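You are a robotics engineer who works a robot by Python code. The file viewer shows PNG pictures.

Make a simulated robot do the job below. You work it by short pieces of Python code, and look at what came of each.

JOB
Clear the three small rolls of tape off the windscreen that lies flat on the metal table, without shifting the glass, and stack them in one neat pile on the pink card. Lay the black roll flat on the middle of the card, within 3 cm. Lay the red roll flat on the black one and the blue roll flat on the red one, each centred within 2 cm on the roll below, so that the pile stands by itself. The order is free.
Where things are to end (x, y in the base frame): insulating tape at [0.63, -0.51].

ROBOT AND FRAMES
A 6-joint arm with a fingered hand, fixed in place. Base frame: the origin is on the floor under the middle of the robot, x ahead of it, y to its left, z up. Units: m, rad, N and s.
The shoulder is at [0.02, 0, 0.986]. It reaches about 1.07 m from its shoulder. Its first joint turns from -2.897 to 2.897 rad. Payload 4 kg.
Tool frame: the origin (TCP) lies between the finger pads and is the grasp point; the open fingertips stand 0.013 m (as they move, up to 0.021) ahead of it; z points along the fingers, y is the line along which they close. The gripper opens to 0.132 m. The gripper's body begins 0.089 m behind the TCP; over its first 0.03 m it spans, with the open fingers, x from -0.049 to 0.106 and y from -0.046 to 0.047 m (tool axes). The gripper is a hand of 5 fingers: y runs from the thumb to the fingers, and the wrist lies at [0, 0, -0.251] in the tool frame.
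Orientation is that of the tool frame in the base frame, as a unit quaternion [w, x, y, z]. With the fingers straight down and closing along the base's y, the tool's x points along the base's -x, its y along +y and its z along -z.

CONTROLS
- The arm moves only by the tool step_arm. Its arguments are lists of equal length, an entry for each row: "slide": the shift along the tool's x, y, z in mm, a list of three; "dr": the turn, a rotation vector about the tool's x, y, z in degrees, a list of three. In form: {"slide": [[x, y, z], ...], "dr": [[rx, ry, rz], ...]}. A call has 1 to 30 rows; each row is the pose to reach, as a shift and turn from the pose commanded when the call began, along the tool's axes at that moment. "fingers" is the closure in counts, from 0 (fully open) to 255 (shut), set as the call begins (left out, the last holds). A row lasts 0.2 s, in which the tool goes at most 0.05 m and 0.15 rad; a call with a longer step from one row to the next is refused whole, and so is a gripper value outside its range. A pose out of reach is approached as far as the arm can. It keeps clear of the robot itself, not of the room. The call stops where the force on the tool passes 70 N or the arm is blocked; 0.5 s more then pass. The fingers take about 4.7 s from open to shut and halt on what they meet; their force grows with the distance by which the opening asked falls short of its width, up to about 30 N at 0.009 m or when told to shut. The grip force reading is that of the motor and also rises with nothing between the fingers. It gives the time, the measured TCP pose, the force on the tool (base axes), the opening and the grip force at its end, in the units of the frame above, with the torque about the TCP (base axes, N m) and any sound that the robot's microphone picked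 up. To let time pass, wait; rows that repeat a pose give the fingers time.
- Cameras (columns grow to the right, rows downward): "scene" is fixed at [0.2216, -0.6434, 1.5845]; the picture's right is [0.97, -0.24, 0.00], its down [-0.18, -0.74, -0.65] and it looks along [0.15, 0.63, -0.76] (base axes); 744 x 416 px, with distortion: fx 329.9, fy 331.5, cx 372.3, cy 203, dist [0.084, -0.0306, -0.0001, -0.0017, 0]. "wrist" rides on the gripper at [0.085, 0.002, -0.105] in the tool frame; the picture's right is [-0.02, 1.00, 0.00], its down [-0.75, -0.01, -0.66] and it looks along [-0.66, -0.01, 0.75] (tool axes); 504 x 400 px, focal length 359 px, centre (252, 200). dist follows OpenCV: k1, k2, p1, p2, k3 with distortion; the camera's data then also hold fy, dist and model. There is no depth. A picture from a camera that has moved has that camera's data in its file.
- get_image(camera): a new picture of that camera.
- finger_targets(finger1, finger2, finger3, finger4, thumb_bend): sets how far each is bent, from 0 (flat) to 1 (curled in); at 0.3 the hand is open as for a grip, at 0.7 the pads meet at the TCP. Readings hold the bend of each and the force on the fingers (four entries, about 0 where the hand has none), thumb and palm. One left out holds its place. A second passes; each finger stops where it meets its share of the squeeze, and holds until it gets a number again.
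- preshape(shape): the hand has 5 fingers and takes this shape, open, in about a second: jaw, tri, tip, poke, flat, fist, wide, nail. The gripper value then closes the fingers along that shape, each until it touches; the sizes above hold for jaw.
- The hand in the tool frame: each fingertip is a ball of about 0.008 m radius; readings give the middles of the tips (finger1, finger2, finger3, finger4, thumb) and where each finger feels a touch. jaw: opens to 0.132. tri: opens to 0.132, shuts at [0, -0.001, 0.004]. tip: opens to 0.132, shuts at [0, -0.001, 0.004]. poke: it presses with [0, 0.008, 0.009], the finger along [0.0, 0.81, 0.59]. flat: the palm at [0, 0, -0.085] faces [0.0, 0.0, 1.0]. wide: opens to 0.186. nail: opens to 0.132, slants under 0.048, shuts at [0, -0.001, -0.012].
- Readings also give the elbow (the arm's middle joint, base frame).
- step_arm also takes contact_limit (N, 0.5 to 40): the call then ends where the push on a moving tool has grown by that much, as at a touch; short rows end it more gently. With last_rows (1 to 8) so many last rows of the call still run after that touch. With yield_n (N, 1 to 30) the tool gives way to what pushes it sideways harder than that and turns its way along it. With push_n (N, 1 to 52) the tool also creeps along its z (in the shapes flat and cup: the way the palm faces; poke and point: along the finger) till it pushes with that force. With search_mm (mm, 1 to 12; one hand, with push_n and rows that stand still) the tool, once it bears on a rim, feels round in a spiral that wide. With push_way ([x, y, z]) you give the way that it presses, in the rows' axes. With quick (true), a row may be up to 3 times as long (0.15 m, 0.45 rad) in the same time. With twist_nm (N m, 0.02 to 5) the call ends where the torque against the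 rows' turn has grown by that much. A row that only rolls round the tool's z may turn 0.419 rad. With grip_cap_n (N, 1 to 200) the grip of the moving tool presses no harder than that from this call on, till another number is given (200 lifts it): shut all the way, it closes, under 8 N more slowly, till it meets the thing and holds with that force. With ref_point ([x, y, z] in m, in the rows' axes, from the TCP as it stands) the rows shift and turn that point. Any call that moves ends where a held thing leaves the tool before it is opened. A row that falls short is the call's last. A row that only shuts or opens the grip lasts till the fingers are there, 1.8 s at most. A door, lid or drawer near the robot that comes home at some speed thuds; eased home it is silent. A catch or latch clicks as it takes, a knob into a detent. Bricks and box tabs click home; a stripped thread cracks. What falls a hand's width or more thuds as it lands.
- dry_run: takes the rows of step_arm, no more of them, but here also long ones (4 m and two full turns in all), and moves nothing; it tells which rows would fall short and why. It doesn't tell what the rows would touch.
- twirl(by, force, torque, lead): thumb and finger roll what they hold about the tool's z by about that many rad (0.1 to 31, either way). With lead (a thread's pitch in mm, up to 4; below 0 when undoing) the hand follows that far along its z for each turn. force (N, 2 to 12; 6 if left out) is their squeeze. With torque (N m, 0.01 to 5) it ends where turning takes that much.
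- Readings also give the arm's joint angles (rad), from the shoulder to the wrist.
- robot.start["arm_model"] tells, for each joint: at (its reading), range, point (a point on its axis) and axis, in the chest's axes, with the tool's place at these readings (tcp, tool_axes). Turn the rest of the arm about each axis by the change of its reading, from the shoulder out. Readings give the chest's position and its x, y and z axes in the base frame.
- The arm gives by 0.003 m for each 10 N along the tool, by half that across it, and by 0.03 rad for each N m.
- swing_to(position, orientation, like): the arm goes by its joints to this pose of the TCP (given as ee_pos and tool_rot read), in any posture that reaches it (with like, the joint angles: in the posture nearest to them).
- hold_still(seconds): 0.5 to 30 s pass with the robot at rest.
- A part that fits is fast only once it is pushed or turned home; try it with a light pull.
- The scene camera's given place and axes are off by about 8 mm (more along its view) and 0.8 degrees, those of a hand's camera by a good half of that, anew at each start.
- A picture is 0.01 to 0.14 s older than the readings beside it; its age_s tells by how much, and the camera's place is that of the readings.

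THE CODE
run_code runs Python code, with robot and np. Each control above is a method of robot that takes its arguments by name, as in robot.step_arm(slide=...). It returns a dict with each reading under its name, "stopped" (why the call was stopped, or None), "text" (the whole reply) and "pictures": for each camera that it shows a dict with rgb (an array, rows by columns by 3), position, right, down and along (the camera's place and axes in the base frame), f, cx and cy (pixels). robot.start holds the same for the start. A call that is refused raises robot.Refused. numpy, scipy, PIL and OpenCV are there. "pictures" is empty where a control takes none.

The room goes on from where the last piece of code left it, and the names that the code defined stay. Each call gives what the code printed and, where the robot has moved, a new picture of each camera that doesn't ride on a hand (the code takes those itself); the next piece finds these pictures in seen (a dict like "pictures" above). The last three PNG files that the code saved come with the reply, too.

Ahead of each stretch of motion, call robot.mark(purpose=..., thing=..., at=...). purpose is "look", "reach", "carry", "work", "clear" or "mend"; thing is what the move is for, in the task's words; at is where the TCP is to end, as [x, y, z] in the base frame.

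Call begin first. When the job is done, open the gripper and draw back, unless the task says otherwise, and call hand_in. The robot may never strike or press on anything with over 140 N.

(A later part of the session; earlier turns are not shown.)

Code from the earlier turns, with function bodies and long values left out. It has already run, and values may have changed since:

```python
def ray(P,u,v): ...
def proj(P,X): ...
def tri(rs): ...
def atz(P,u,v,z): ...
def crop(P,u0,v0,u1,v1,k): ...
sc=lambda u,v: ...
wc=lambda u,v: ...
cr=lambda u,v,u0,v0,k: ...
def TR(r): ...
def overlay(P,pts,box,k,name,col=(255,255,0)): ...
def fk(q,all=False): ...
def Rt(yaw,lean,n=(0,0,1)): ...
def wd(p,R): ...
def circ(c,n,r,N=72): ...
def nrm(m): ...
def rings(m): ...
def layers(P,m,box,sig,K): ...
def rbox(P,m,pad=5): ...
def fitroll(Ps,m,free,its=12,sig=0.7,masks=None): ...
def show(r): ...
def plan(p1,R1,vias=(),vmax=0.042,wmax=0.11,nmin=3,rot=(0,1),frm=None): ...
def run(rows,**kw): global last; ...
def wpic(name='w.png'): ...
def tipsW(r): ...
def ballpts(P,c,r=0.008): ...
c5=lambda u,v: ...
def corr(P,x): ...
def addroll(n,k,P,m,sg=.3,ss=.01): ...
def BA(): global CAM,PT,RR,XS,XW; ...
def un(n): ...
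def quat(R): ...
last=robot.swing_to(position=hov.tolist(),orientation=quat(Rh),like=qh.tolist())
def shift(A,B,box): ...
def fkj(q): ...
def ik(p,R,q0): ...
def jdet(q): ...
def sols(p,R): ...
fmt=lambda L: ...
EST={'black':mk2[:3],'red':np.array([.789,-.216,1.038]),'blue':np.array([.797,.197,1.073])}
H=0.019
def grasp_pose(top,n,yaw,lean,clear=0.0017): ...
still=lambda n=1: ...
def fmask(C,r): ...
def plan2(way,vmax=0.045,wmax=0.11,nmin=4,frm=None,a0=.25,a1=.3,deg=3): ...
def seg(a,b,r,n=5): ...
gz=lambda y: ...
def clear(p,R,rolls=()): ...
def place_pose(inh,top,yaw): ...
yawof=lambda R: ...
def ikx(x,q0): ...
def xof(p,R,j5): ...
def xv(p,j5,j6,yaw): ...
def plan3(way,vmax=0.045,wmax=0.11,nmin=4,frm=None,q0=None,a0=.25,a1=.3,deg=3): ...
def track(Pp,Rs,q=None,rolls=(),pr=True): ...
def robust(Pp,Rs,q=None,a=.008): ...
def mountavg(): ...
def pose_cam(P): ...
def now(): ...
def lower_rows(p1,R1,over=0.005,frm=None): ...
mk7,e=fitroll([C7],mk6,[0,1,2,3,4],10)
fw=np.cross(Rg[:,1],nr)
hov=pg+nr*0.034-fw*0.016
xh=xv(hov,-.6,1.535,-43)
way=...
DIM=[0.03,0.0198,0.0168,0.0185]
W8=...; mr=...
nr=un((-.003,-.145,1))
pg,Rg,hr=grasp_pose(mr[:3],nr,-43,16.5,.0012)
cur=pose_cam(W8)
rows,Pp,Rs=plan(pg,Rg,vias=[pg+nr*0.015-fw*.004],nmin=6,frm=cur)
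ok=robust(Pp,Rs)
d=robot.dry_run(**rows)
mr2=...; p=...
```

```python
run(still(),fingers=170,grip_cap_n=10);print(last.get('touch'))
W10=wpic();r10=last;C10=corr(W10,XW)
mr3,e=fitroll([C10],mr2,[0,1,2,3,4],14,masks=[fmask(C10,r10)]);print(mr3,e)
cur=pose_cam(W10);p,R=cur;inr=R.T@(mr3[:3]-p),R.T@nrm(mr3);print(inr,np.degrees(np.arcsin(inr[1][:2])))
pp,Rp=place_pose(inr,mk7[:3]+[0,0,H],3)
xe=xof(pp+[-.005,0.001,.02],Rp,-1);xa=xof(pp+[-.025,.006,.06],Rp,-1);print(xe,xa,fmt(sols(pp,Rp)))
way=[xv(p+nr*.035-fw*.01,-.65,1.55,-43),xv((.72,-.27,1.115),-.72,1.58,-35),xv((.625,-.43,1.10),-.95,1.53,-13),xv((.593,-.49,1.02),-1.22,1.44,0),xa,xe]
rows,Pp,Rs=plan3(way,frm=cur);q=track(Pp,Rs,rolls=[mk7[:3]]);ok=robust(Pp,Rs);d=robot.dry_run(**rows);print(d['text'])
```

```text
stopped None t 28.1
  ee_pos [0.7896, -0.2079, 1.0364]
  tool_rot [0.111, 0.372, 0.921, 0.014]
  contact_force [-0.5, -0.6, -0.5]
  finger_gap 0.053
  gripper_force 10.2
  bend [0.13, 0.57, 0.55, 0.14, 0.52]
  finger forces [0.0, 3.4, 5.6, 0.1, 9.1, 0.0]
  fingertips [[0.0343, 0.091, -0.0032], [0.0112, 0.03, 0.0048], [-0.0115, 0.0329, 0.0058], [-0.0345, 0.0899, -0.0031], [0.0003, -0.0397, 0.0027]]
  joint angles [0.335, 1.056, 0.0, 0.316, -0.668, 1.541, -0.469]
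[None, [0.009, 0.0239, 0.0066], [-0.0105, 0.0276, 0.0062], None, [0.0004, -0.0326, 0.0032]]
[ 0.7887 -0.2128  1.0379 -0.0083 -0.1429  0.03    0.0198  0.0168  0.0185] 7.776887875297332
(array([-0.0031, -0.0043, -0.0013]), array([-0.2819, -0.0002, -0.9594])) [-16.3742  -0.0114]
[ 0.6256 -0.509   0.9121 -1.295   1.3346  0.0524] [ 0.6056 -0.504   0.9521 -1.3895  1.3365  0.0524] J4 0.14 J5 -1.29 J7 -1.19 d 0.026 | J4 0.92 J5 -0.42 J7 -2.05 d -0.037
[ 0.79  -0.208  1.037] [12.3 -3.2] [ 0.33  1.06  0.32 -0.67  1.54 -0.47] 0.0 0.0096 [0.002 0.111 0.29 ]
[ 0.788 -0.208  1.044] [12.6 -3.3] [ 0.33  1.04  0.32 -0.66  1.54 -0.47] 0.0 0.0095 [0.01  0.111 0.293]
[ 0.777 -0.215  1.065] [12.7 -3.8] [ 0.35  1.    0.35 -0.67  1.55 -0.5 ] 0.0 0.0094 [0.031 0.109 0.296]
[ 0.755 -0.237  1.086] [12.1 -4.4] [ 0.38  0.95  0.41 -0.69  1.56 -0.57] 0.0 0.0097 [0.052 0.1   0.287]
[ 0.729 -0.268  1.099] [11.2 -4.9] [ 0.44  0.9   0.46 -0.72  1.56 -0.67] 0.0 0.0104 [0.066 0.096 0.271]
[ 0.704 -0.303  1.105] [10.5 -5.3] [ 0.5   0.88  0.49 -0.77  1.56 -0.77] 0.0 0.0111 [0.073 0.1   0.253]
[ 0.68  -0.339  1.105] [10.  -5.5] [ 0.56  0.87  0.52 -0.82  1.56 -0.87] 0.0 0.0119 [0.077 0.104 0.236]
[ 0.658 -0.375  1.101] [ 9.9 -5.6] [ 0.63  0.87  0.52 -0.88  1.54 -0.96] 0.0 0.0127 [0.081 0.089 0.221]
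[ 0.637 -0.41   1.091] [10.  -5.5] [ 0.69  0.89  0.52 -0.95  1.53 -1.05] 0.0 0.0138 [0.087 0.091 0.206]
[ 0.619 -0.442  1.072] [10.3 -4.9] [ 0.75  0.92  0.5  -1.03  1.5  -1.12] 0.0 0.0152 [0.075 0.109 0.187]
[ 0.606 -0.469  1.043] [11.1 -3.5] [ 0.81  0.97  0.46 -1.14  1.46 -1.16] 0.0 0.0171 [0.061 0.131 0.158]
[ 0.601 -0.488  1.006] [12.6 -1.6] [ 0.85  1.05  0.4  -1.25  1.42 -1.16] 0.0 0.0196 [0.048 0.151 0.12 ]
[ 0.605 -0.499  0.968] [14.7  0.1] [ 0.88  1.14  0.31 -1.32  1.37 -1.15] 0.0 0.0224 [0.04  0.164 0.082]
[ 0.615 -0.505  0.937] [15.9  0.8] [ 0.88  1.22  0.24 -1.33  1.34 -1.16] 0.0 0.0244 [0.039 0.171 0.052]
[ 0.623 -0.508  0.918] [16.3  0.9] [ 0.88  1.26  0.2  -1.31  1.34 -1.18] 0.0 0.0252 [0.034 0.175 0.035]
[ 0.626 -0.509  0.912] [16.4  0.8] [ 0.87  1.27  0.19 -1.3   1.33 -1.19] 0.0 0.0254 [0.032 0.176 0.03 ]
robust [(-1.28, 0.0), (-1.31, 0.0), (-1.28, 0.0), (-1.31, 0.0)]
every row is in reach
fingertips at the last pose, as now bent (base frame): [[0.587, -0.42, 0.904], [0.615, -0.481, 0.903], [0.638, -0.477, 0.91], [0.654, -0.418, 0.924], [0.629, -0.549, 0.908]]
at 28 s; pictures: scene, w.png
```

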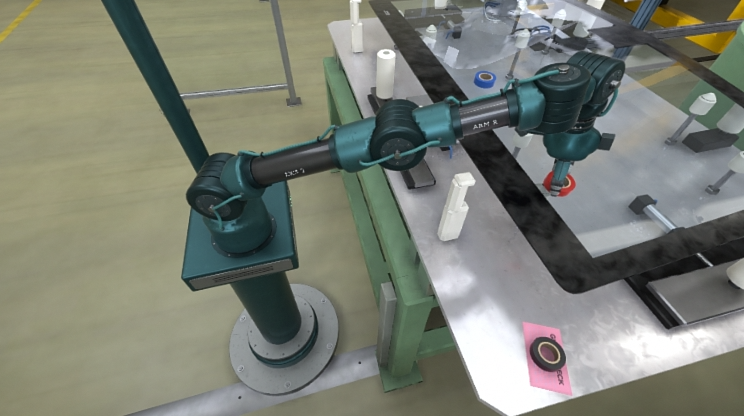

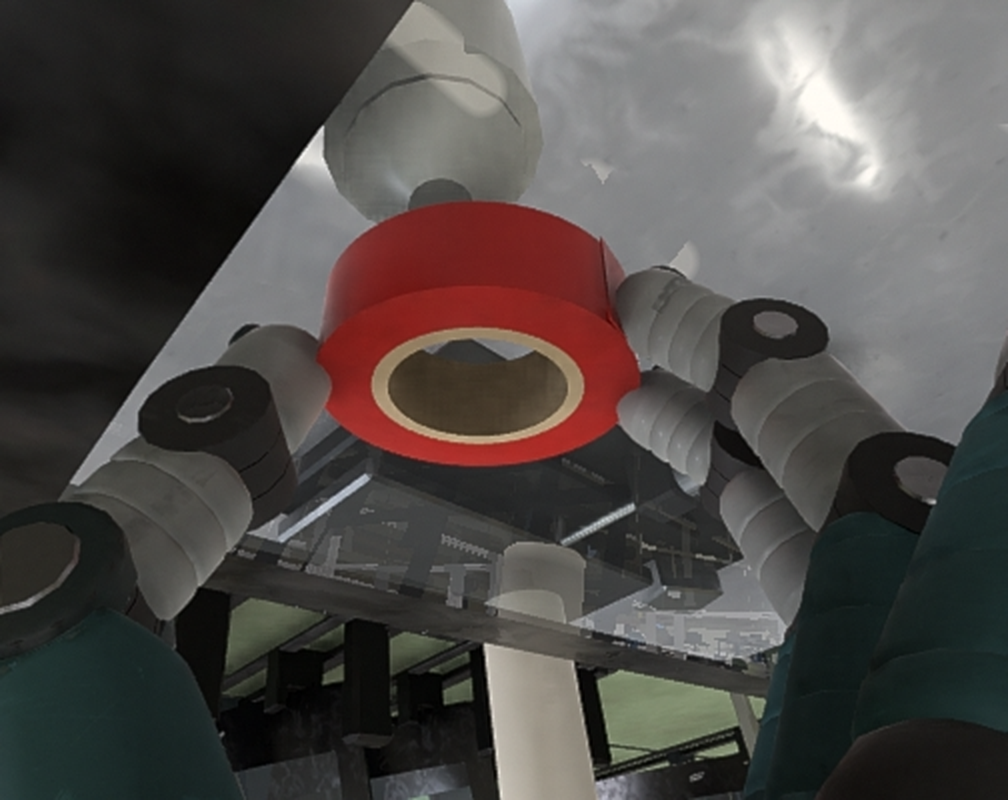

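```python
rows,Pp,Rs=plan3(way,frm=cur,vmax=.041,a1=.35);d=robot.dry_run(**rows);assert 'every row' in d['text']
robot.mark(purpose='carry',thing='red roll of tape',at=pp.tolist())
run(rows);W11=wpic();r11=last;C11=corr(W11,XW)
def held(W,r,inh):
    C=corr(W,XW);p,R=pose_cam(W);n=R@inh[1]
    m=np.r_[R@inh[0]+p,n[:2]/n[2],DIM]
    m2,e=fitroll([C],m,[0,1,2,3,4],10,masks=[fmask(C,r)]);print('held',m2[:5],e,'pred',m[:5])
    return m2,(R.T@(m2[:3]-p),R.T@nrm(m2))
mr4,inr2=held(W11,r11,inr)
overlay(C11,np.vstack([rings(mk7)[0],rings(mk7)[3],rings(mr4)[0]]),(130,40,360,260),4,'a.png')
```

```text
stopped None t 32.0
  ee_pos [0.6253, -0.5086, 0.9115]
  tool_rot [0.142, -0.028, 0.989, 0.005]
  contact_force [0.3, -0.4, -1.7]
  finger_gap 0.0529
  gripper_force 9.8
  bend [0.26, 0.57, 0.55, 0.26, 0.52]
  finger forces [0.1, 3.4, 5.4, 0.0, 8.9, 0.0]
  fingertips [[0.0346, 0.0779, 0.004], [0.0112, 0.03, 0.0048], [-0.0115, 0.0329, 0.0058], [-0.0349, 0.0776, 0.004], [0.0003, -0.0397, 0.0027]]
  joint angles [0.874, 1.271, 0.0, 0.195, -1.286, 1.332, -1.203]
held [ 0.6292 -0.513   0.9137  0.0009  0.0022] 6.525819243577127 pred [ 0.6289 -0.513   0.9139  0.0007 -0.0014]
at 32 s; pictures: scene, w.png, a.png
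```

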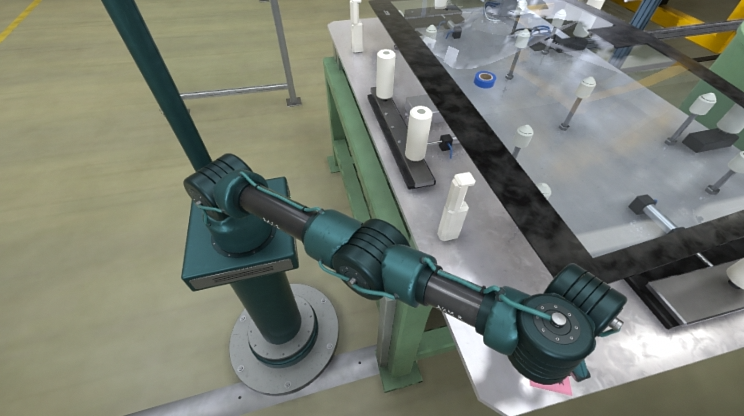

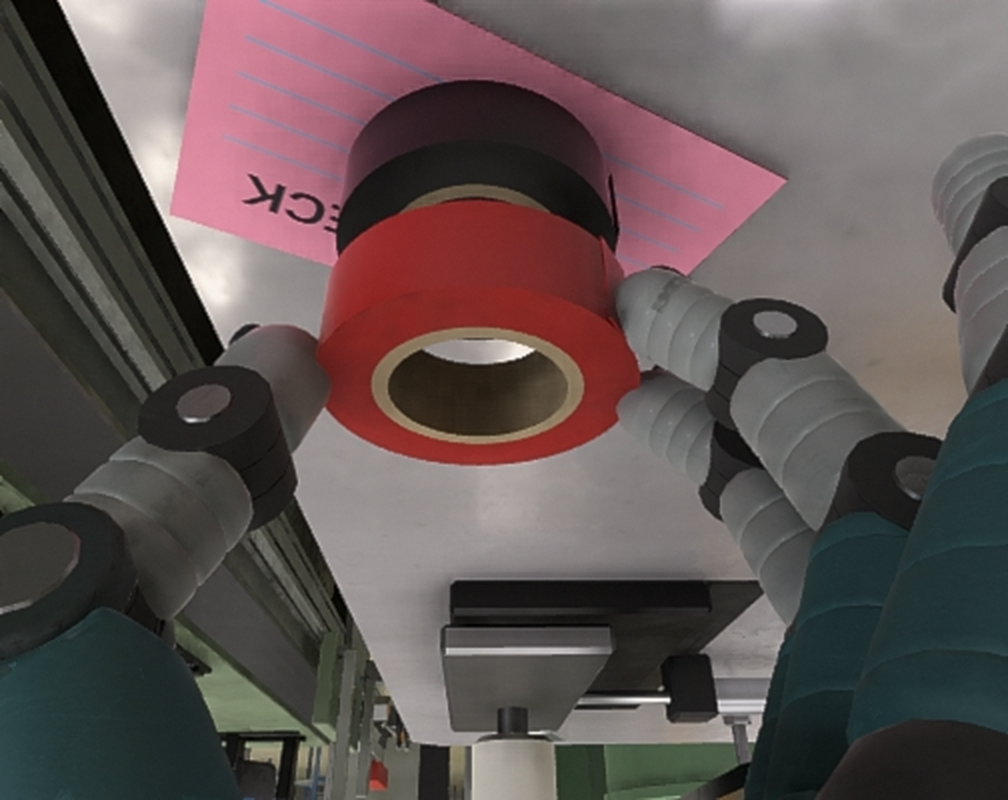

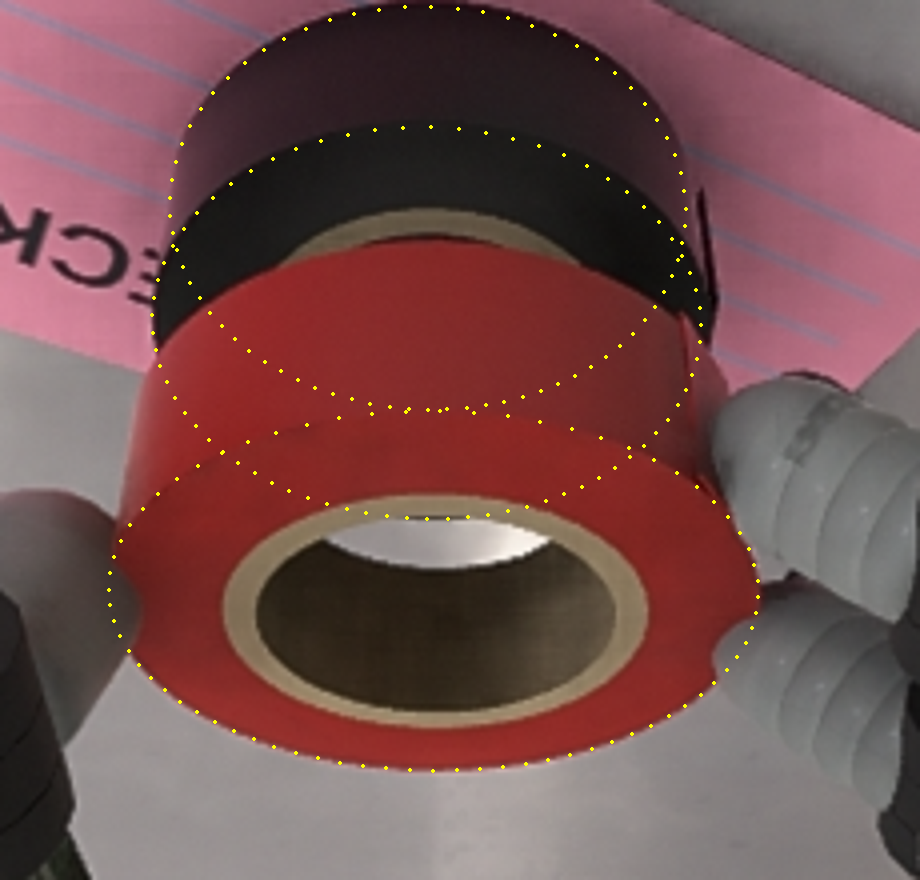

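```python
cur=pose_cam(W11)
pp,Rp=place_pose(inr2,mk7[:3]+[0,0,H],3)
rows,Pp,Rs=lower_rows(pp,Rp,frm=cur);print(len(Pp),track(Pp,Rs,pr=False),clear(Pp[-1],Rs[-1]))
assert 'every row' in robot.dry_run(**rows)['text']
robot.mark(purpose='carry',thing='red roll of tape',at=pp.tolist())
run(rows,contact_limit=2.5)
W12=wpic('a.png');r12=last;mr5,_=held(W12,r12,inr2)
if last['stopped'] and abs(mr5[2]-mk7[2]-H)<.0018:
    robot.mark(purpose='clear',thing='red roll of tape',at=last['ee_pos'])
    run(still(),fingers=80)
    W13=wpic();r13=last;mr6,_=held(W13,r13,inr2)
```

```text
14 (array([ 0.8703,  1.3284,  0.    ,  0.135 , -1.2955,  1.3327, -1.185 ]), np.float64(5.596192972894564e-07)) [0.031 0.178]
stopped stopped in row 11: the force on the tool changed by as much as was asked; the commanded pose now lies on the row's line, as far along as the tool got t 34.6
  ee_pos [0.6306, -0.5103, 0.8935]
  tool_rot [0.143, -0.023, 0.989, 0.004]
  contact_force [0.3, 0.9, 1.2]
  finger_gap 0.0529
  gripper_force 10.4
  bend [0.26, 0.57, 0.55, 0.26, 0.52]
  finger forces [0.0, 3.3, 5.6, 0.0, 9.0, 0.0]
  fingertips [[0.0346, 0.0779, 0.004], [0.0112, 0.03, 0.0048], [-0.0115, 0.0329, 0.0058], [-0.0349, 0.0776, 0.004], [0.0003, -0.0397, 0.0027]]
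  joint angles [0.869, 1.314, 0.0, 0.148, -1.286, 1.333, -1.189]
held [ 0.6334 -0.5143  0.8949 -0.0004  0.0033] 6.246347985910941 pred [ 0.6335 -0.5143  0.8946  0.0025  0.0013]
stopped None t 36.5
  ee_pos [0.6307, -0.5102, 0.8932]
  tool_rot [0.142, -0.022, 0.99, 0.005]
  contact_force [-0.2, -0.6, 0.1]
  finger_gap 0.0907
  gripper_force 0.1
  bend [0.02, 0.43, 0.43, 0.03, 0.43]
  finger forces [0.0, 0.1, 0.0, 0.0, 0.0, 0.0]
  fingertips [[0.0337, 0.101, -0.0101], [0.0126, 0.0527, 0.0051], [-0.0122, 0.0526, 0.0054], [-0.0348, 0.1007, -0.0103], [-0.0002, -0.0555, 0.0035]]
  joint angles [0.869, 1.314, 0.0, 0.148, -1.285, 1.333, -1.19]
held [ 0.6334 -0.5141  0.8947 -0.001   0.0046] 6.431995514668357 pred [ 0.6335 -0.5142  0.8943  0.0027  0.0005]
at 37 s; pictures: scene, a.png, w.png
```

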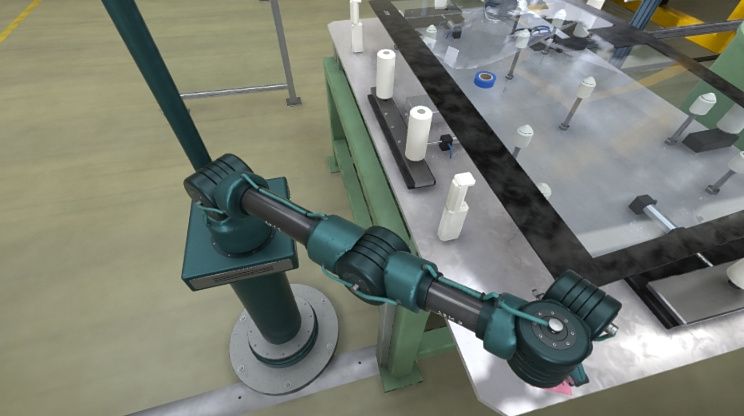

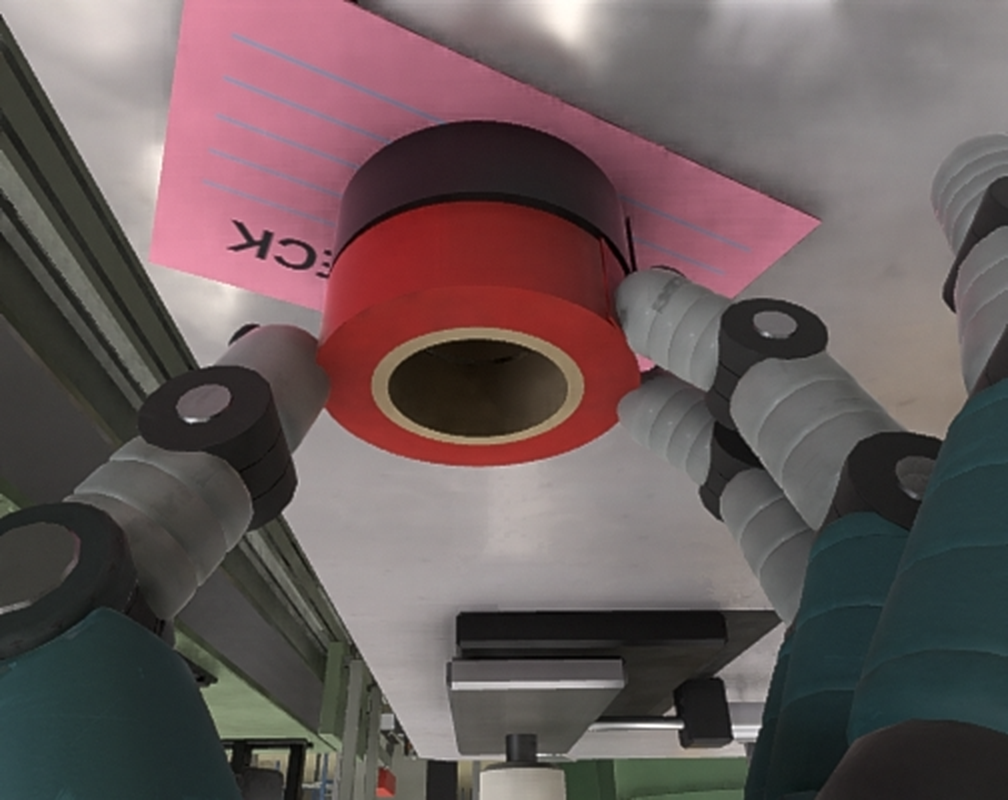

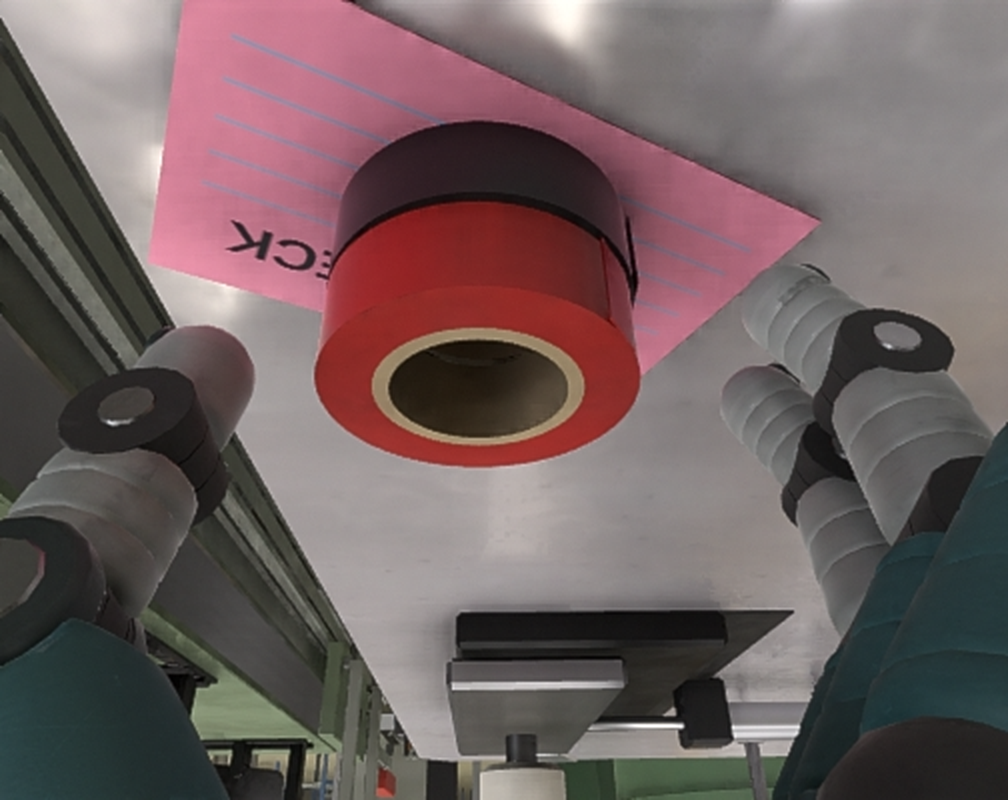

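```python
CS=corr(seen['scene'],XS)
pb=atz(CS,*c5(177,775),.905);print('roller',pb,[atz(CS,*c5(207,556),z) for z in (1.06,1.08,1.1)])
mb0,e=fitroll([CS],[*atz(CS,*cr(181,151,460,55,7),1.074),0,-.035]+DIM,[0,1,3,4],12);print(mb0)
nb=un((-.003,-.035,1))
pg,Rg,hb=grasp_pose(mb0[:3],nb,7,16,.0012)
fw=np.cross(Rg[:,1],nb);hov=pg+nb*0.038-fw*0.018
print(fmt(sols(pg,Rg)),'//',fmt(sols(hov,Rg)))
xh=xv(hov,-.6,1.54,7)
cur=now();p=cur[0]
way=[xv(p+[-.008,0,.04],-1.3,1.34,3),xv((.588,-.495,1.01),-1.22,1.44,2),xv((.63,-.42,1.12),-.9,1.57,0),xv((.705,-.22,1.145),-.7,1.60,0),xv((.745,.05,1.155),-.62,1.58,5),xv(hov+[-.012,-.025,.03],-.6,1.555,7),xh]
rows,Pp,Rs=plan3(way,frm=cur,a0=.18,a1=.25);q=track(Pp,Rs,rolls=[mb0[:3],mr6[:3]]);ok=robust(Pp,Rs);d=robot.dry_run(**rows);print(d['text'])
cl=np.min([clear(a,b,[mb0[:3]]) for a,b in zip(Pp,Rs)],0);print(cl)
if ok and 'every row' in d['text'] and cl[0]>.02 and cl[1]>.05 and cl[2]>.025:
    robot.mark(purpose='reach',thing='blue roll of tape',at=pg.tolist())
    run(rows);W14=wpic();r14=last;C14=corr(W14,XW)
```

```text
roller [0.5592 0.0913 0.905 ] [array([0.5583, 0.0929, 1.06  ]), array([0.5455, 0.065 , 1.08  ]), array([0.5326, 0.037 , 1.1   ])]
[ 0.7977  0.1952  1.074  -0.0214 -0.0572  0.03    0.0198  0.0168  0.0185]
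J4 0.27 J5 -0.69 J7 -0.82 d 0.010 | J4 0.62 J5 0.02 J7 -1.45 d -0.009 | J4 0.29 J5 0.69 J7 -2.05 d 0.010 // J4 0.37 J5 -0.64 J7 -0.86 d 0.009 | J4 0.62 J5 0.03 J7 -1.46 d -0.006 | J4 0.39 J5 0.63 J7 -2.00 d 0.008
[ 0.63  -0.51   0.892] [16.2  0.9] [ 0.87  1.31  0.15 -1.28  1.34 -1.19] 0.0 0.0262 [0.029 0.178 0.572 0.013]
[ 0.629 -0.51   0.899] [16.2  0.8] [ 0.87  1.3   0.16 -1.28  1.34 -1.19] 0.0 0.0259 [0.03  0.178 0.572 0.013]
[ 0.624 -0.509  0.919] [15.9  0.5] [ 0.87  1.26  0.2  -1.29  1.34 -1.19] 0.0 0.0248 [0.032 0.176 0.572 0.021]
[ 0.615 -0.504  0.951] [14.6 -0.1] [ 0.87  1.18  0.28 -1.27  1.37 -1.21] 0.0 0.0226 [0.035 0.17  0.57  0.047]
[ 0.606 -0.494  0.989] [12.5 -1.3] [ 0.85  1.09  0.38 -1.22  1.41 -1.24] 0.0 0.0198 [0.042 0.159 0.562 0.085]
[ 0.604 -0.477  1.029] [10.8 -3.1] [ 0.82  1.    0.45 -1.15  1.46 -1.27] 0.0 0.0176 [0.058 0.141 0.546 0.125]
[ 0.612 -0.453  1.064] [ 9.8 -4.8] [ 0.77  0.93  0.49 -1.06  1.5  -1.31] 0.0 0.016 [0.074 0.118 0.52  0.161]
[ 0.625 -0.423  1.092] [ 9.4 -6. ] [ 0.71  0.88  0.51 -0.97  1.54 -1.33] 0.0 0.0146 [0.086 0.091 0.488 0.191]
[ 0.641 -0.386  1.112] [ 9.2 -6.4] [ 0.65  0.85  0.54 -0.9   1.56 -1.34] 0.0 0.0133 [0.095 0.066 0.45  0.214]
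[ 0.656 -0.347  1.124] [ 9.  -6.1] [ 0.58  0.82  0.56 -0.84  1.57 -1.33] 0.0 0.0124 [0.1   0.053 0.409 0.236]
[ 0.671 -0.305  1.132] [ 8.9 -5.7] [ 0.52  0.79  0.58 -0.79  1.58 -1.31] 0.0 0.0115 [0.102 0.055 0.368 0.261]
[ 0.684 -0.263  1.138] [ 8.8 -5.1] [ 0.45  0.78  0.6  -0.76  1.59 -1.28] 0.0 0.0108 [0.1   0.072 0.325 0.288]
[ 0.696 -0.22   1.142] [ 8.9 -4.5] [ 0.39  0.76  0.62 -0.73  1.59 -1.25] 0.0 0.0103 [0.096 0.099 0.283 0.318]
[ 0.706 -0.177  1.145] [ 9.  -3.8] [ 0.32  0.75  0.63 -0.7   1.59 -1.22] 0.0 0.0097 [0.092 0.127 0.241 0.35 ]
[ 0.715 -0.133  1.147] [ 9.3 -3.2] [ 0.26  0.75  0.64 -0.68  1.59 -1.19] 0.0 0.0093 [0.088 0.106 0.2   0.384]
[ 0.723 -0.089  1.149] [ 9.7 -2.6] [ 0.2   0.74  0.64 -0.66  1.59 -1.15] 0.0 0.0089 [0.088 0.095 0.161 0.42 ]
[ 0.731 -0.045  1.15 ] [10.3 -1.9] [ 0.13  0.75  0.63 -0.65  1.59 -1.11] 0.0 0.0086 [0.087 0.096 0.125 0.458]
[ 0.738 -0.001  1.15 ] [11.1 -1.1] [ 0.07  0.76  0.61 -0.64  1.58 -1.08] 0.0 0.0083 [0.085 0.109 0.096 0.496]
[0.745 0.043 1.149] [12.1 -0.3] [ 0.01  0.77  0.58 -0.63  1.58 -1.04] 0.0 0.008 [0.083 0.121 0.077 0.534]
[0.752 0.086 1.147] [13.2  0.7] [-0.05  0.8   0.54 -0.62  1.57 -1.  ] 0.0 0.0078 [0.078 0.119 0.069 0.571]
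[0.759 0.126 1.142] [14.3  1.8] [-0.1   0.83  0.5  -0.61  1.56 -0.97] 0.0 0.0076 [0.072 0.121 0.057 0.603]
[0.766 0.158 1.133] [15.2  2.7] [-0.14  0.87  0.45 -0.6   1.55 -0.94] 0.0 0.0075 [0.063 0.127 0.047 0.628]
[0.772 0.179 1.123] [15.6  3.4] [-0.17  0.9   0.41 -0.6   1.55 -0.92] 0.0 0.0074 [0.053 0.131 0.04  0.643]
[0.776 0.19  1.114] [15.7  3.8] [-0.18  0.92  0.39 -0.6   1.54 -0.91] 0.0 0.0074 [0.044 0.133 0.037 0.65 ]
[0.777 0.193 1.11 ] [15.7  3.9] [-0.18  0.93  0.38 -0.6   1.54 -0.9 ] 0.0 0.0074 [0.04  0.134 0.033 0.651]
robust [(-0.59, 0.0), (-0.6, 0.0), (-0.53, 0.0), (-0.66, 0.0)]
every row is in reach
fingertips at the last pose, as now bent (base frame): [[0.724, 0.289, 1.115], [0.756, 0.245, 1.105], [0.779, 0.248, 1.112], [0.791, 0.296, 1.135], [0.781, 0.139, 1.107]]
[0.029 0.053 0.033]
stopped None t 41.7
  ee_pos [0.7737, 0.1939, 1.1117]
  tool_rot [0.14, -0.06, 0.988, 0.026]
  contact_force [0.2, 0.1, 0.1]
  finger_gap 0.0904
  gripper_force 0.0
  bend [0.02, 0.43, 0.43, 0.02, 0.43]
  finger forces [0.1, 0.0, 0.0, 0.1, 0.0, 0.0]
  fingertips [[0.0351, 0.1004, -0.0105], [0.0126, 0.0527, 0.0051], [-0.0122, 0.0526, 0.0054], [-0.0348, 0.1007, -0.0103], [-0.0002, -0.0555, 0.0035]]
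  joint angles [-0.178, 0.927, 0.0, 0.382, -0.674, 1.541, -0.836]
at 42 s; pictures: scene, w.png
```

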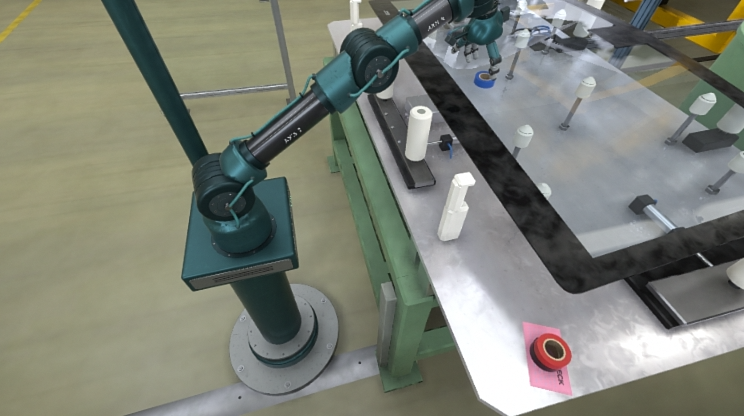

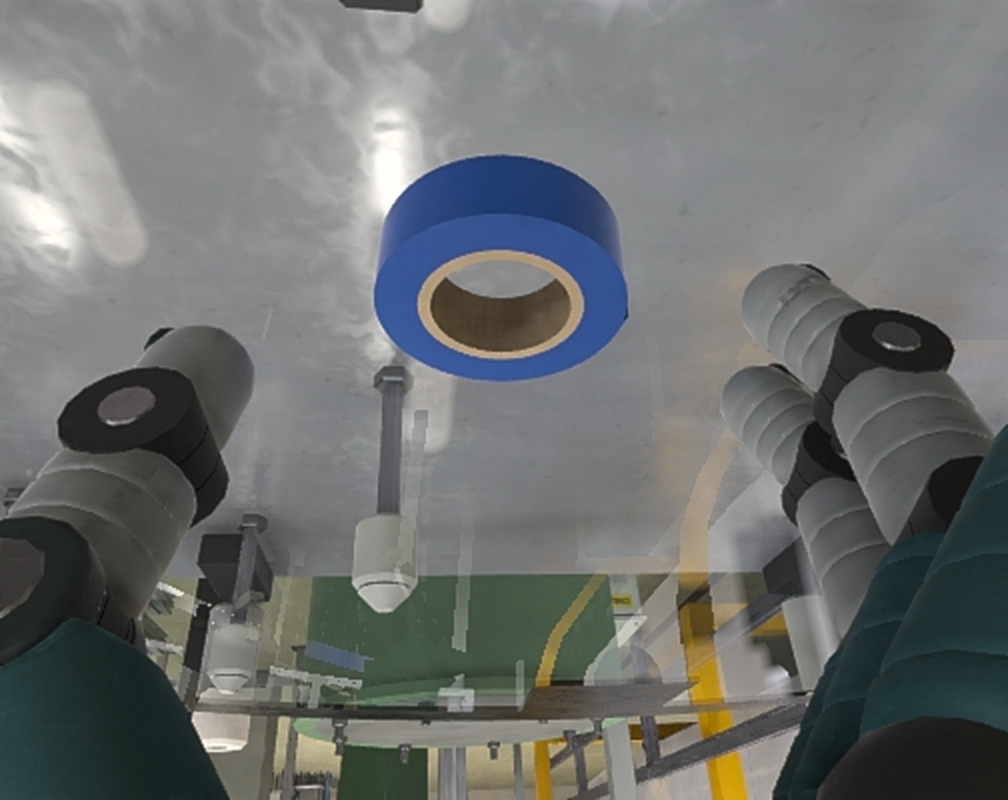

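```python
mb,e=fitroll([C14],[*atz(C14,*wc(501,304),1.074),0,-.035]+DIM,[0,1,2,3,4],20);print(mb,e)
assert e<9 and abs(mb[2]-1.074)<.005
nb=un((mb[3]*.6,mb[4],1))
pg,Rg,hb=grasp_pose(mb[:3],nb,7,15.5,.0012)
fw=np.cross(Rg[:,1],nb)
cur=pose_cam(W14)
rows,Pp,Rs=plan(pg,Rg,vias=[pg+nb*0.016-fw*.005],nmin=6,frm=cur)
track(Pp,Rs);ok=robust(Pp,Rs);d=robot.dry_run(**rows);print(d['text'],pg,hb)
if ok and 'every row' in d['text']:
    robot.mark(purpose='reach',thing='blue roll of tape',at=pg.tolist())
    run(rows,contact_limit=3.5)
    W15=wpic();r15=last;C15=corr(W15,XW)
    mb2,e=fitroll([C15],mb,[0,1,2,3,4],12);print(mb2,e)
    p,R=pose_cam(W15);print('roll in tool',R.T@(mb2[:3]-nb*(H-hb)-p),'tip heights',(np.array(last['fingertips'])@R.T+p-mb2[:3])@nb+H)
```

```text
[ 0.7955  0.1978  1.0776 -0.0096 -0.0488  0.03    0.0198  0.0168  0.0185] 6.602118871474318
[0.773 0.194 1.112] [15.9  3.9] [-0.18  0.93  0.38 -0.67  1.54 -0.83] 0.0 0.0091 [0.043 0.133]
[0.775 0.194 1.11 ] [15.9  3.9] [-0.18  0.93  0.38 -0.67  1.54 -0.84] 0.0 0.009 [0.04  0.133]
[0.779 0.196 1.103] [15.8  4.1] [-0.18  0.95  0.36 -0.65  1.54 -0.86] 0.0 0.0086 [0.033 0.132]
[0.784 0.197 1.095] [15.8  4.2] [-0.18  0.97  0.35 -0.64  1.53 -0.87] 0.0 0.0083 [0.025 0.131]
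[0.789 0.198 1.087] [15.8  4.4] [-0.18  0.98  0.34 -0.63  1.53 -0.87] 0.0 0.0083 [0.017 0.131]
[0.792 0.199 1.079] [15.7  4.5] [-0.18  1.    0.32 -0.65  1.52 -0.86] 0.0 0.0086 [0.01 0.13]
[0.793 0.2   1.076] [15.7  4.6] [-0.18  1.01  0.32 -0.65  1.52 -0.85] 0.0 0.0089 [0.007 0.13 ]
robust [(-0.66, 0.0), (-0.65, 0.0), (-0.6, 0.0), (-0.7, 0.0)]
every row is in reach
fingertips at the last pose, as now bent (base frame): [[0.744, 0.295, 1.081], [0.776, 0.251, 1.069], [0.799, 0.253, 1.076], [0.811, 0.301, 1.099], [0.801, 0.145, 1.069]] [0.7929 0.1996 1.0758] 0.012460308188154733
stopped None t 43.9
  ee_pos [0.7924, 0.199, 1.0761]
  tool_rot [0.139, -0.059, 0.988, 0.031]
  contact_force [-0.5, 0.0, -0.4]
  finger_gap 0.0904
  gripper_force 0.1
  bend [0.02, 0.43, 0.43, 0.02, 0.43]
  finger forces [0.1, 0.0, 0.1, 0.0, 0.0, 0.0]
  fingertips [[0.0351, 0.1004, -0.0105], [0.0126, 0.0527, 0.0051], [-0.0122, 0.0526, 0.0054], [-0.0348, 0.1007, -0.0103], [-0.0002, -0.0555, 0.0035]]
  joint angles [-0.176, 1.012, 0.0, 0.304, -0.688, 1.529, -0.824]
[ 0.7963  0.1975  1.0761 -0.0091 -0.0483  0.03    0.0198  0.0168  0.0185] 6.616876789805028
roll in tool [-0.002  -0.0021  0.0066] tip heights [0.0184 0.0097 0.0161 0.0371 0.0152]
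at 44 s; pictures: scene, w.png
```

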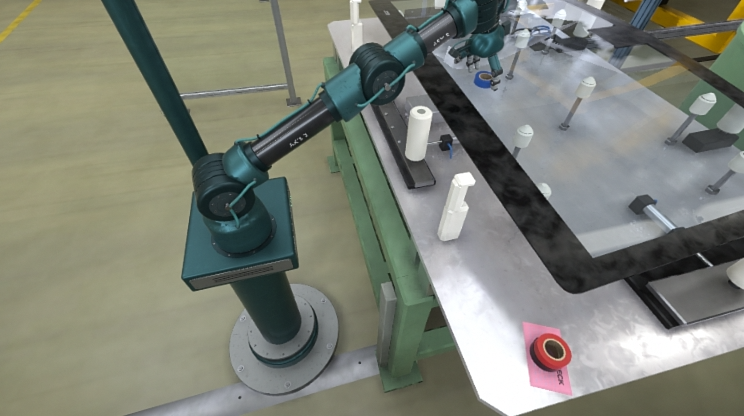

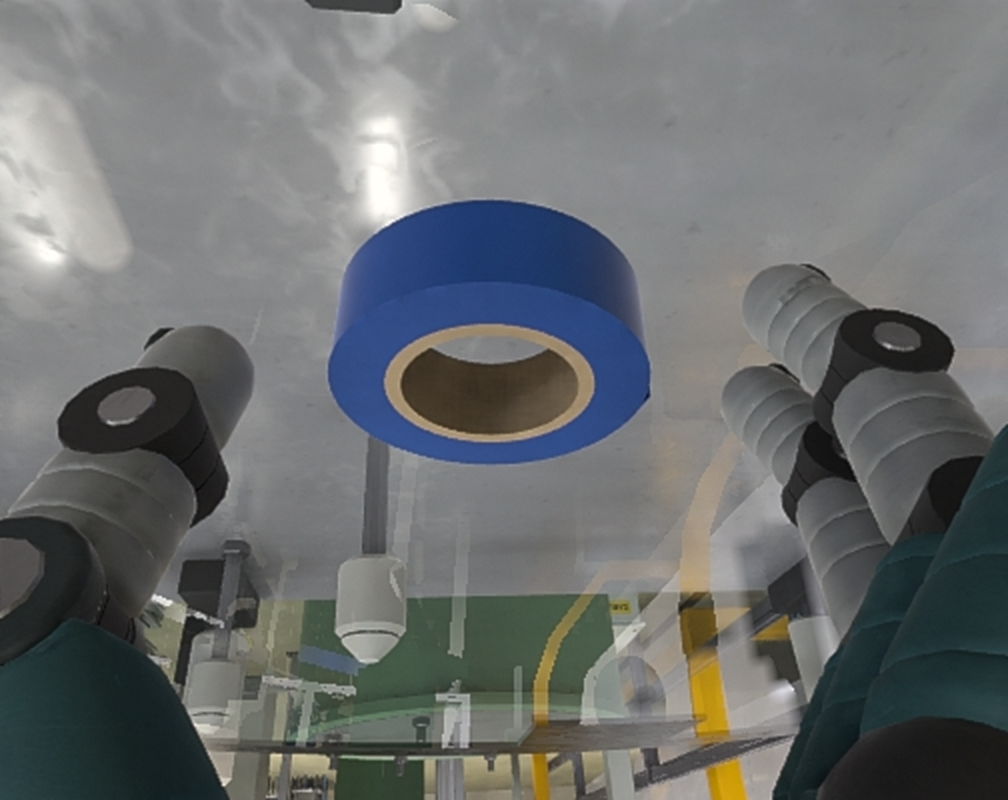

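```python
run(dict(slide=[[-.6,0,1.0]]*8,dr=[[0,0,0]]*8),fingers=170,grip_cap_n=10);print(last.get('touch'))
W16=wpic();r16=last;C16=corr(W16,XW)
mb3,e=fitroll([C16],mb2,[0,1,2,3,4],14,masks=[fmask(C16,r16)]);print(mb3,e)
cur=pose_cam(W16);p,R=cur;inb=R.T@(mb3[:3]-p),R.T@nrm(mb3);print(inb,np.degrees(np.arcsin(inb[1][:2])))
top3=mr6[:3]+[-.0005,0,H]
pp,Rp=place_pose(inb,top3,2)
xe=xof(pp+[-.005,0.001,.02],Rp,-1);xa=xof(pp+[-.025,.006,.06],Rp,-1);print(xe,xa,fmt(sols(pp,Rp)))
way=[xv(p+nb*.035-fw*.012,-.66,1.54,7),xv((.745,.08,1.145),-.64,1.57,5),xv((.708,-.22,1.135),-.72,1.59,0),xv((.635,-.43,1.11),-.98,1.53,0),xv((.593,-.495,1.03),-1.22,1.44,1),xa,xe]
rows,Pp,Rs=plan3(way,frm=cur,a0=.2,a1=.27);q=track(Pp,Rs,rolls=[mr6[:3]]);ok=robust(Pp,Rs);d=robot.dry_run(**rows);print(d['text'])
```

```text
stopped None t 45.9
  ee_pos [0.7934, 0.1993, 1.0745]
  tool_rot [0.139, -0.059, 0.988, 0.031]
  contact_force [0.7, 0.3, -0.5]
  finger_gap 0.0542
  gripper_force 10.1
  bend [0.19, 0.57, 0.55, 0.14, 0.51]
  finger forces [0.0, 4.0, 5.1, 0.1, 9.2, 0.0]
  fingertips [[0.0351, 0.0856, 0.0008], [0.0121, 0.0297, 0.0044], [-0.0119, 0.033, 0.0046], [-0.0343, 0.0896, -0.0026], [-0.0007, -0.0419, 0.0034]]
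  joint angles [-0.178, 1.016, 0.0, 0.302, -0.672, 1.527, -0.836]
[None, [0.0082, 0.0248, 0.0063], [-0.0089, 0.0276, 0.0051], None, [-0.0011, -0.0337, 0.0029]]
[ 0.7966  0.1954  1.077  -0.015  -0.0461  0.03    0.0198  0.0168  0.0185] 6.540487595123591
(array([-0.0027, -0.0045, -0.0013]), array([-0.261 , -0.002 , -0.9653])) [-15.1313  -0.1123]
[ 0.6255 -0.5087  0.9317 -1.2005  1.3514  0.0349] [ 0.6055 -0.5037  0.9717 -1.2693  1.3533  0.0349] J4 0.22 J5 -1.21 J7 -1.25 d 0.023 | J4 0.87 J5 -0.42 J7 -2.01 d -0.030
[0.794 0.2   1.075] [15.9  4.3] [-0.18  1.02  0.3  -0.66  1.53 -0.84] 0.0 0.0092 [0.006 0.13  0.648]
[0.792 0.199 1.081] [16.   4.2] [-0.18  1.    0.31 -0.66  1.53 -0.85] 0.0 0.0092 [0.011 0.13  0.648]
[0.785 0.19  1.096] [15.9  3.9] [-0.17  0.97  0.34 -0.66  1.54 -0.85] 0.0 0.009 [0.026 0.128 0.644]
[0.775 0.166 1.112] [15.1  3.1] [-0.15  0.91  0.41 -0.66  1.55 -0.88] 0.0 0.0087 [0.042 0.12  0.628]
[0.764 0.13  1.124] [13.7  2. ] [-0.1   0.86  0.48 -0.66  1.55 -0.91] 0.0 0.0084 [0.055 0.111 0.599]
[0.754 0.087 1.131] [12.3  0.9] [-0.05  0.82  0.55 -0.66  1.56 -0.96] 0.0 0.0083 [0.064 0.108 0.565]
[0.745 0.044 1.136] [11.1 -0. ] [ 0.01  0.79  0.59 -0.66  1.57 -1.  ] 0.0 0.0083 [0.07  0.11  0.528]
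[ 0.737 -0.     1.138] [10.1 -0.8] [ 0.07  0.77  0.62 -0.67  1.57 -1.04] 0.0 0.0084 [0.075 0.106 0.49 ]
[ 0.73  -0.045  1.139] [ 9.4 -1.5] [ 0.14  0.76  0.64 -0.68  1.58 -1.08] 0.0 0.0086 [0.077 0.092 0.452]
[ 0.723 -0.089  1.138] [ 8.9 -2.1] [ 0.2   0.75  0.65 -0.69  1.58 -1.12] 0.0 0.0089 [0.078 0.091 0.414]
[ 0.716 -0.133  1.137] [ 8.7 -2.7] [ 0.26  0.75  0.65 -0.71  1.58 -1.16] 0.0 0.0093 [0.079 0.103 0.378]
[ 0.708 -0.177  1.134] [ 8.6 -3.2] [ 0.33  0.76  0.64 -0.73  1.58 -1.19] 0.0 0.0098 [0.083 0.126 0.343]
[ 0.698 -0.221  1.131] [ 8.8 -3.8] [ 0.39  0.77  0.63 -0.76  1.58 -1.22] 0.0 0.0103 [0.087 0.096 0.31 ]
[ 0.688 -0.264  1.128] [ 9.1 -4.4] [ 0.46  0.79  0.6  -0.8   1.57 -1.25] 0.0 0.0109 [0.09  0.07  0.279]
[ 0.676 -0.307  1.123] [ 9.6 -5.1] [ 0.53  0.81  0.58 -0.84  1.56 -1.27] 0.0 0.0117 [0.094 0.054 0.252]
[ 0.662 -0.349  1.116] [10.1 -5.6] [ 0.59  0.83  0.55 -0.89  1.55 -1.28] 0.0 0.0127 [0.094 0.054 0.228]
[ 0.647 -0.389  1.106] [10.8 -6.1] [ 0.66  0.86  0.51 -0.95  1.53 -1.29] 0.0 0.0139 [0.091 0.07  0.208]
[ 0.631 -0.428  1.091] [11.4 -6.2] [ 0.72  0.9   0.48 -1.02  1.51 -1.29] 0.0 0.0153 [0.086 0.097 0.19 ]
[ 0.615 -0.46   1.067] [11.9 -5.4] [ 0.79  0.95  0.45 -1.1   1.48 -1.27] 0.0 0.0169 [0.076 0.126 0.165]
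[ 0.604 -0.484  1.034] [12.7 -3.6] [ 0.83  1.01  0.42 -1.18  1.44 -1.24] 0.0 0.0184 [0.062 0.148 0.131]
[ 0.603 -0.497  0.999] [13.8 -1.4] [ 0.86  1.07  0.38 -1.23  1.4  -1.22] 0.0 0.0195 [0.048 0.161 0.095]
[ 0.61  -0.503  0.969] [14.6 -0.1] [ 0.87  1.13  0.34 -1.24  1.37 -1.23] 0.0 0.0205 [0.036 0.168 0.065]
[ 0.618 -0.507  0.948] [15.   0.4] [ 0.87  1.18  0.3  -1.22  1.35 -1.24] 0.0 0.0211 [0.031 0.172 0.045]
[ 0.623 -0.508  0.936] [15.1  0.4] [ 0.86  1.2   0.28 -1.21  1.35 -1.25] 0.0 0.0215 [0.028 0.175 0.034]
[ 0.625 -0.509  0.932] [15.1  0.4] [ 0.86  1.21  0.27 -1.2   1.35 -1.26] 0.0 0.0217 [0.027 0.176 0.031]
robust [(-1.18, 0.0), (-1.22, 0.0), (-1.18, 0.0), (-1.22, 0.0)]
every row is in reach
fingertips at the last pose, as now bent (base frame): [[0.59, -0.424, 0.917], [0.616, -0.479, 0.918], [0.639, -0.475, 0.924], [0.657, -0.418, 0.937], [0.629, -0.55, 0.922]]
at 46 s; pictures: scene, w.png
```

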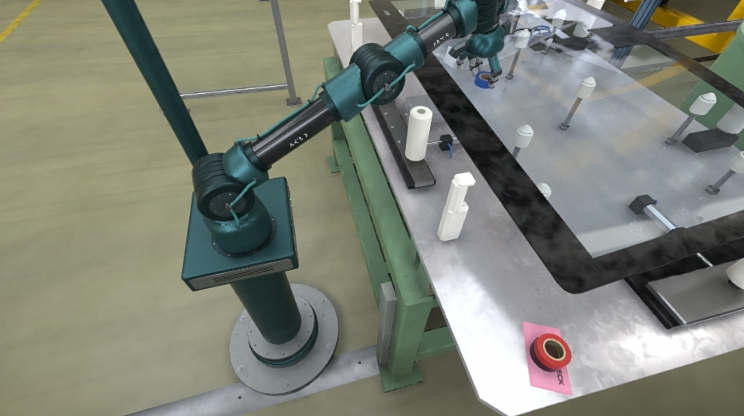

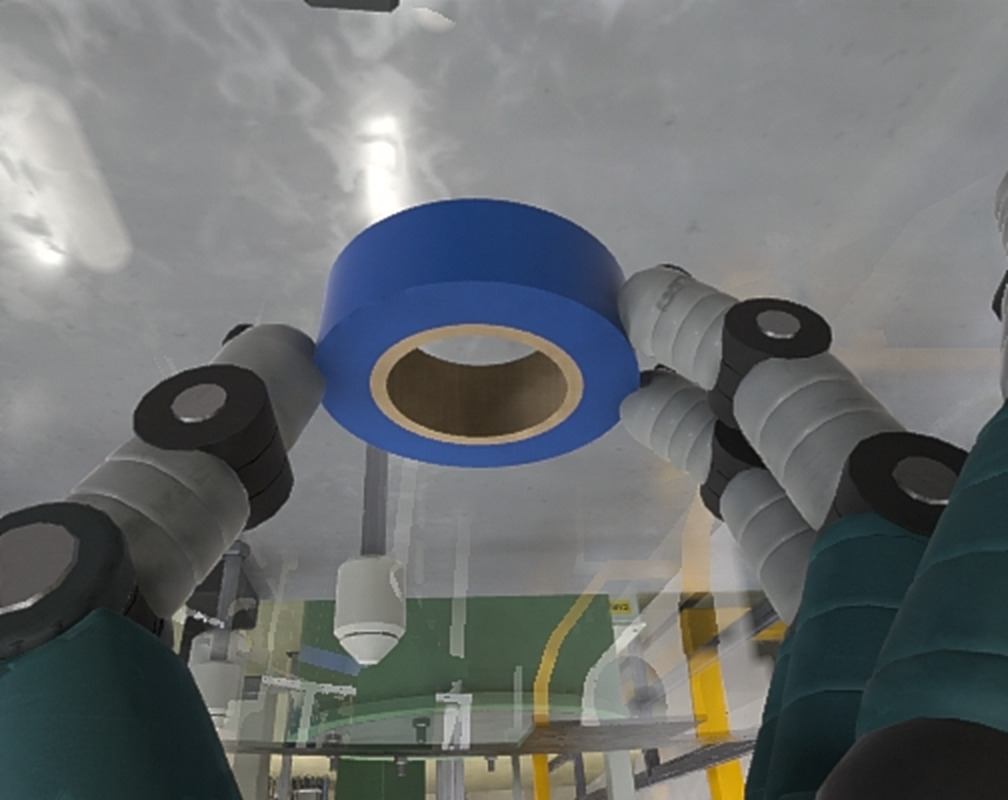

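```python
robot.mark(purpose='carry',thing='blue roll of tape',at=pp.tolist())
run(rows);W17=wpic();r17=last;C17=corr(W17,XW)
mb4,inb2=held(W17,r17,inb)
overlay(C17,np.vstack([rings(mk7)[3],rings(mr6)[0],rings(mb4)[0]]),(130,10,360,260),4,'a.png')
```

```text
stopped None t 51.2
  ee_pos [0.6277, -0.5074, 0.9246]
  tool_rot [0.129, -0.017, 0.991, 0.005]
  contact_force [-0.1, 0.1, -0.3]
  finger_gap 0.0541
  gripper_force 9.7
  bend [0.25, 0.57, 0.55, 0.24, 0.51]
  finger forces [0.1, 3.9, 5.3, 0.0, 9.0, 0.1]
  fingertips [[0.0354, 0.0788, 0.0036], [0.0121, 0.0297, 0.0044], [-0.0119, 0.033, 0.0046], [-0.0351, 0.0805, 0.0033], [-0.0007, -0.0419, 0.0034]]
  joint angles [0.86, 1.218, 0.0, 0.278, -1.185, 1.349, -1.274]
held [ 0.6295 -0.5127  0.9263 -0.0069 -0.0054] 6.184107399036686 pred [ 0.6296 -0.5127  0.9262  0.0033 -0.0063]
at 51 s; pictures: scene, w.png, a.png
```

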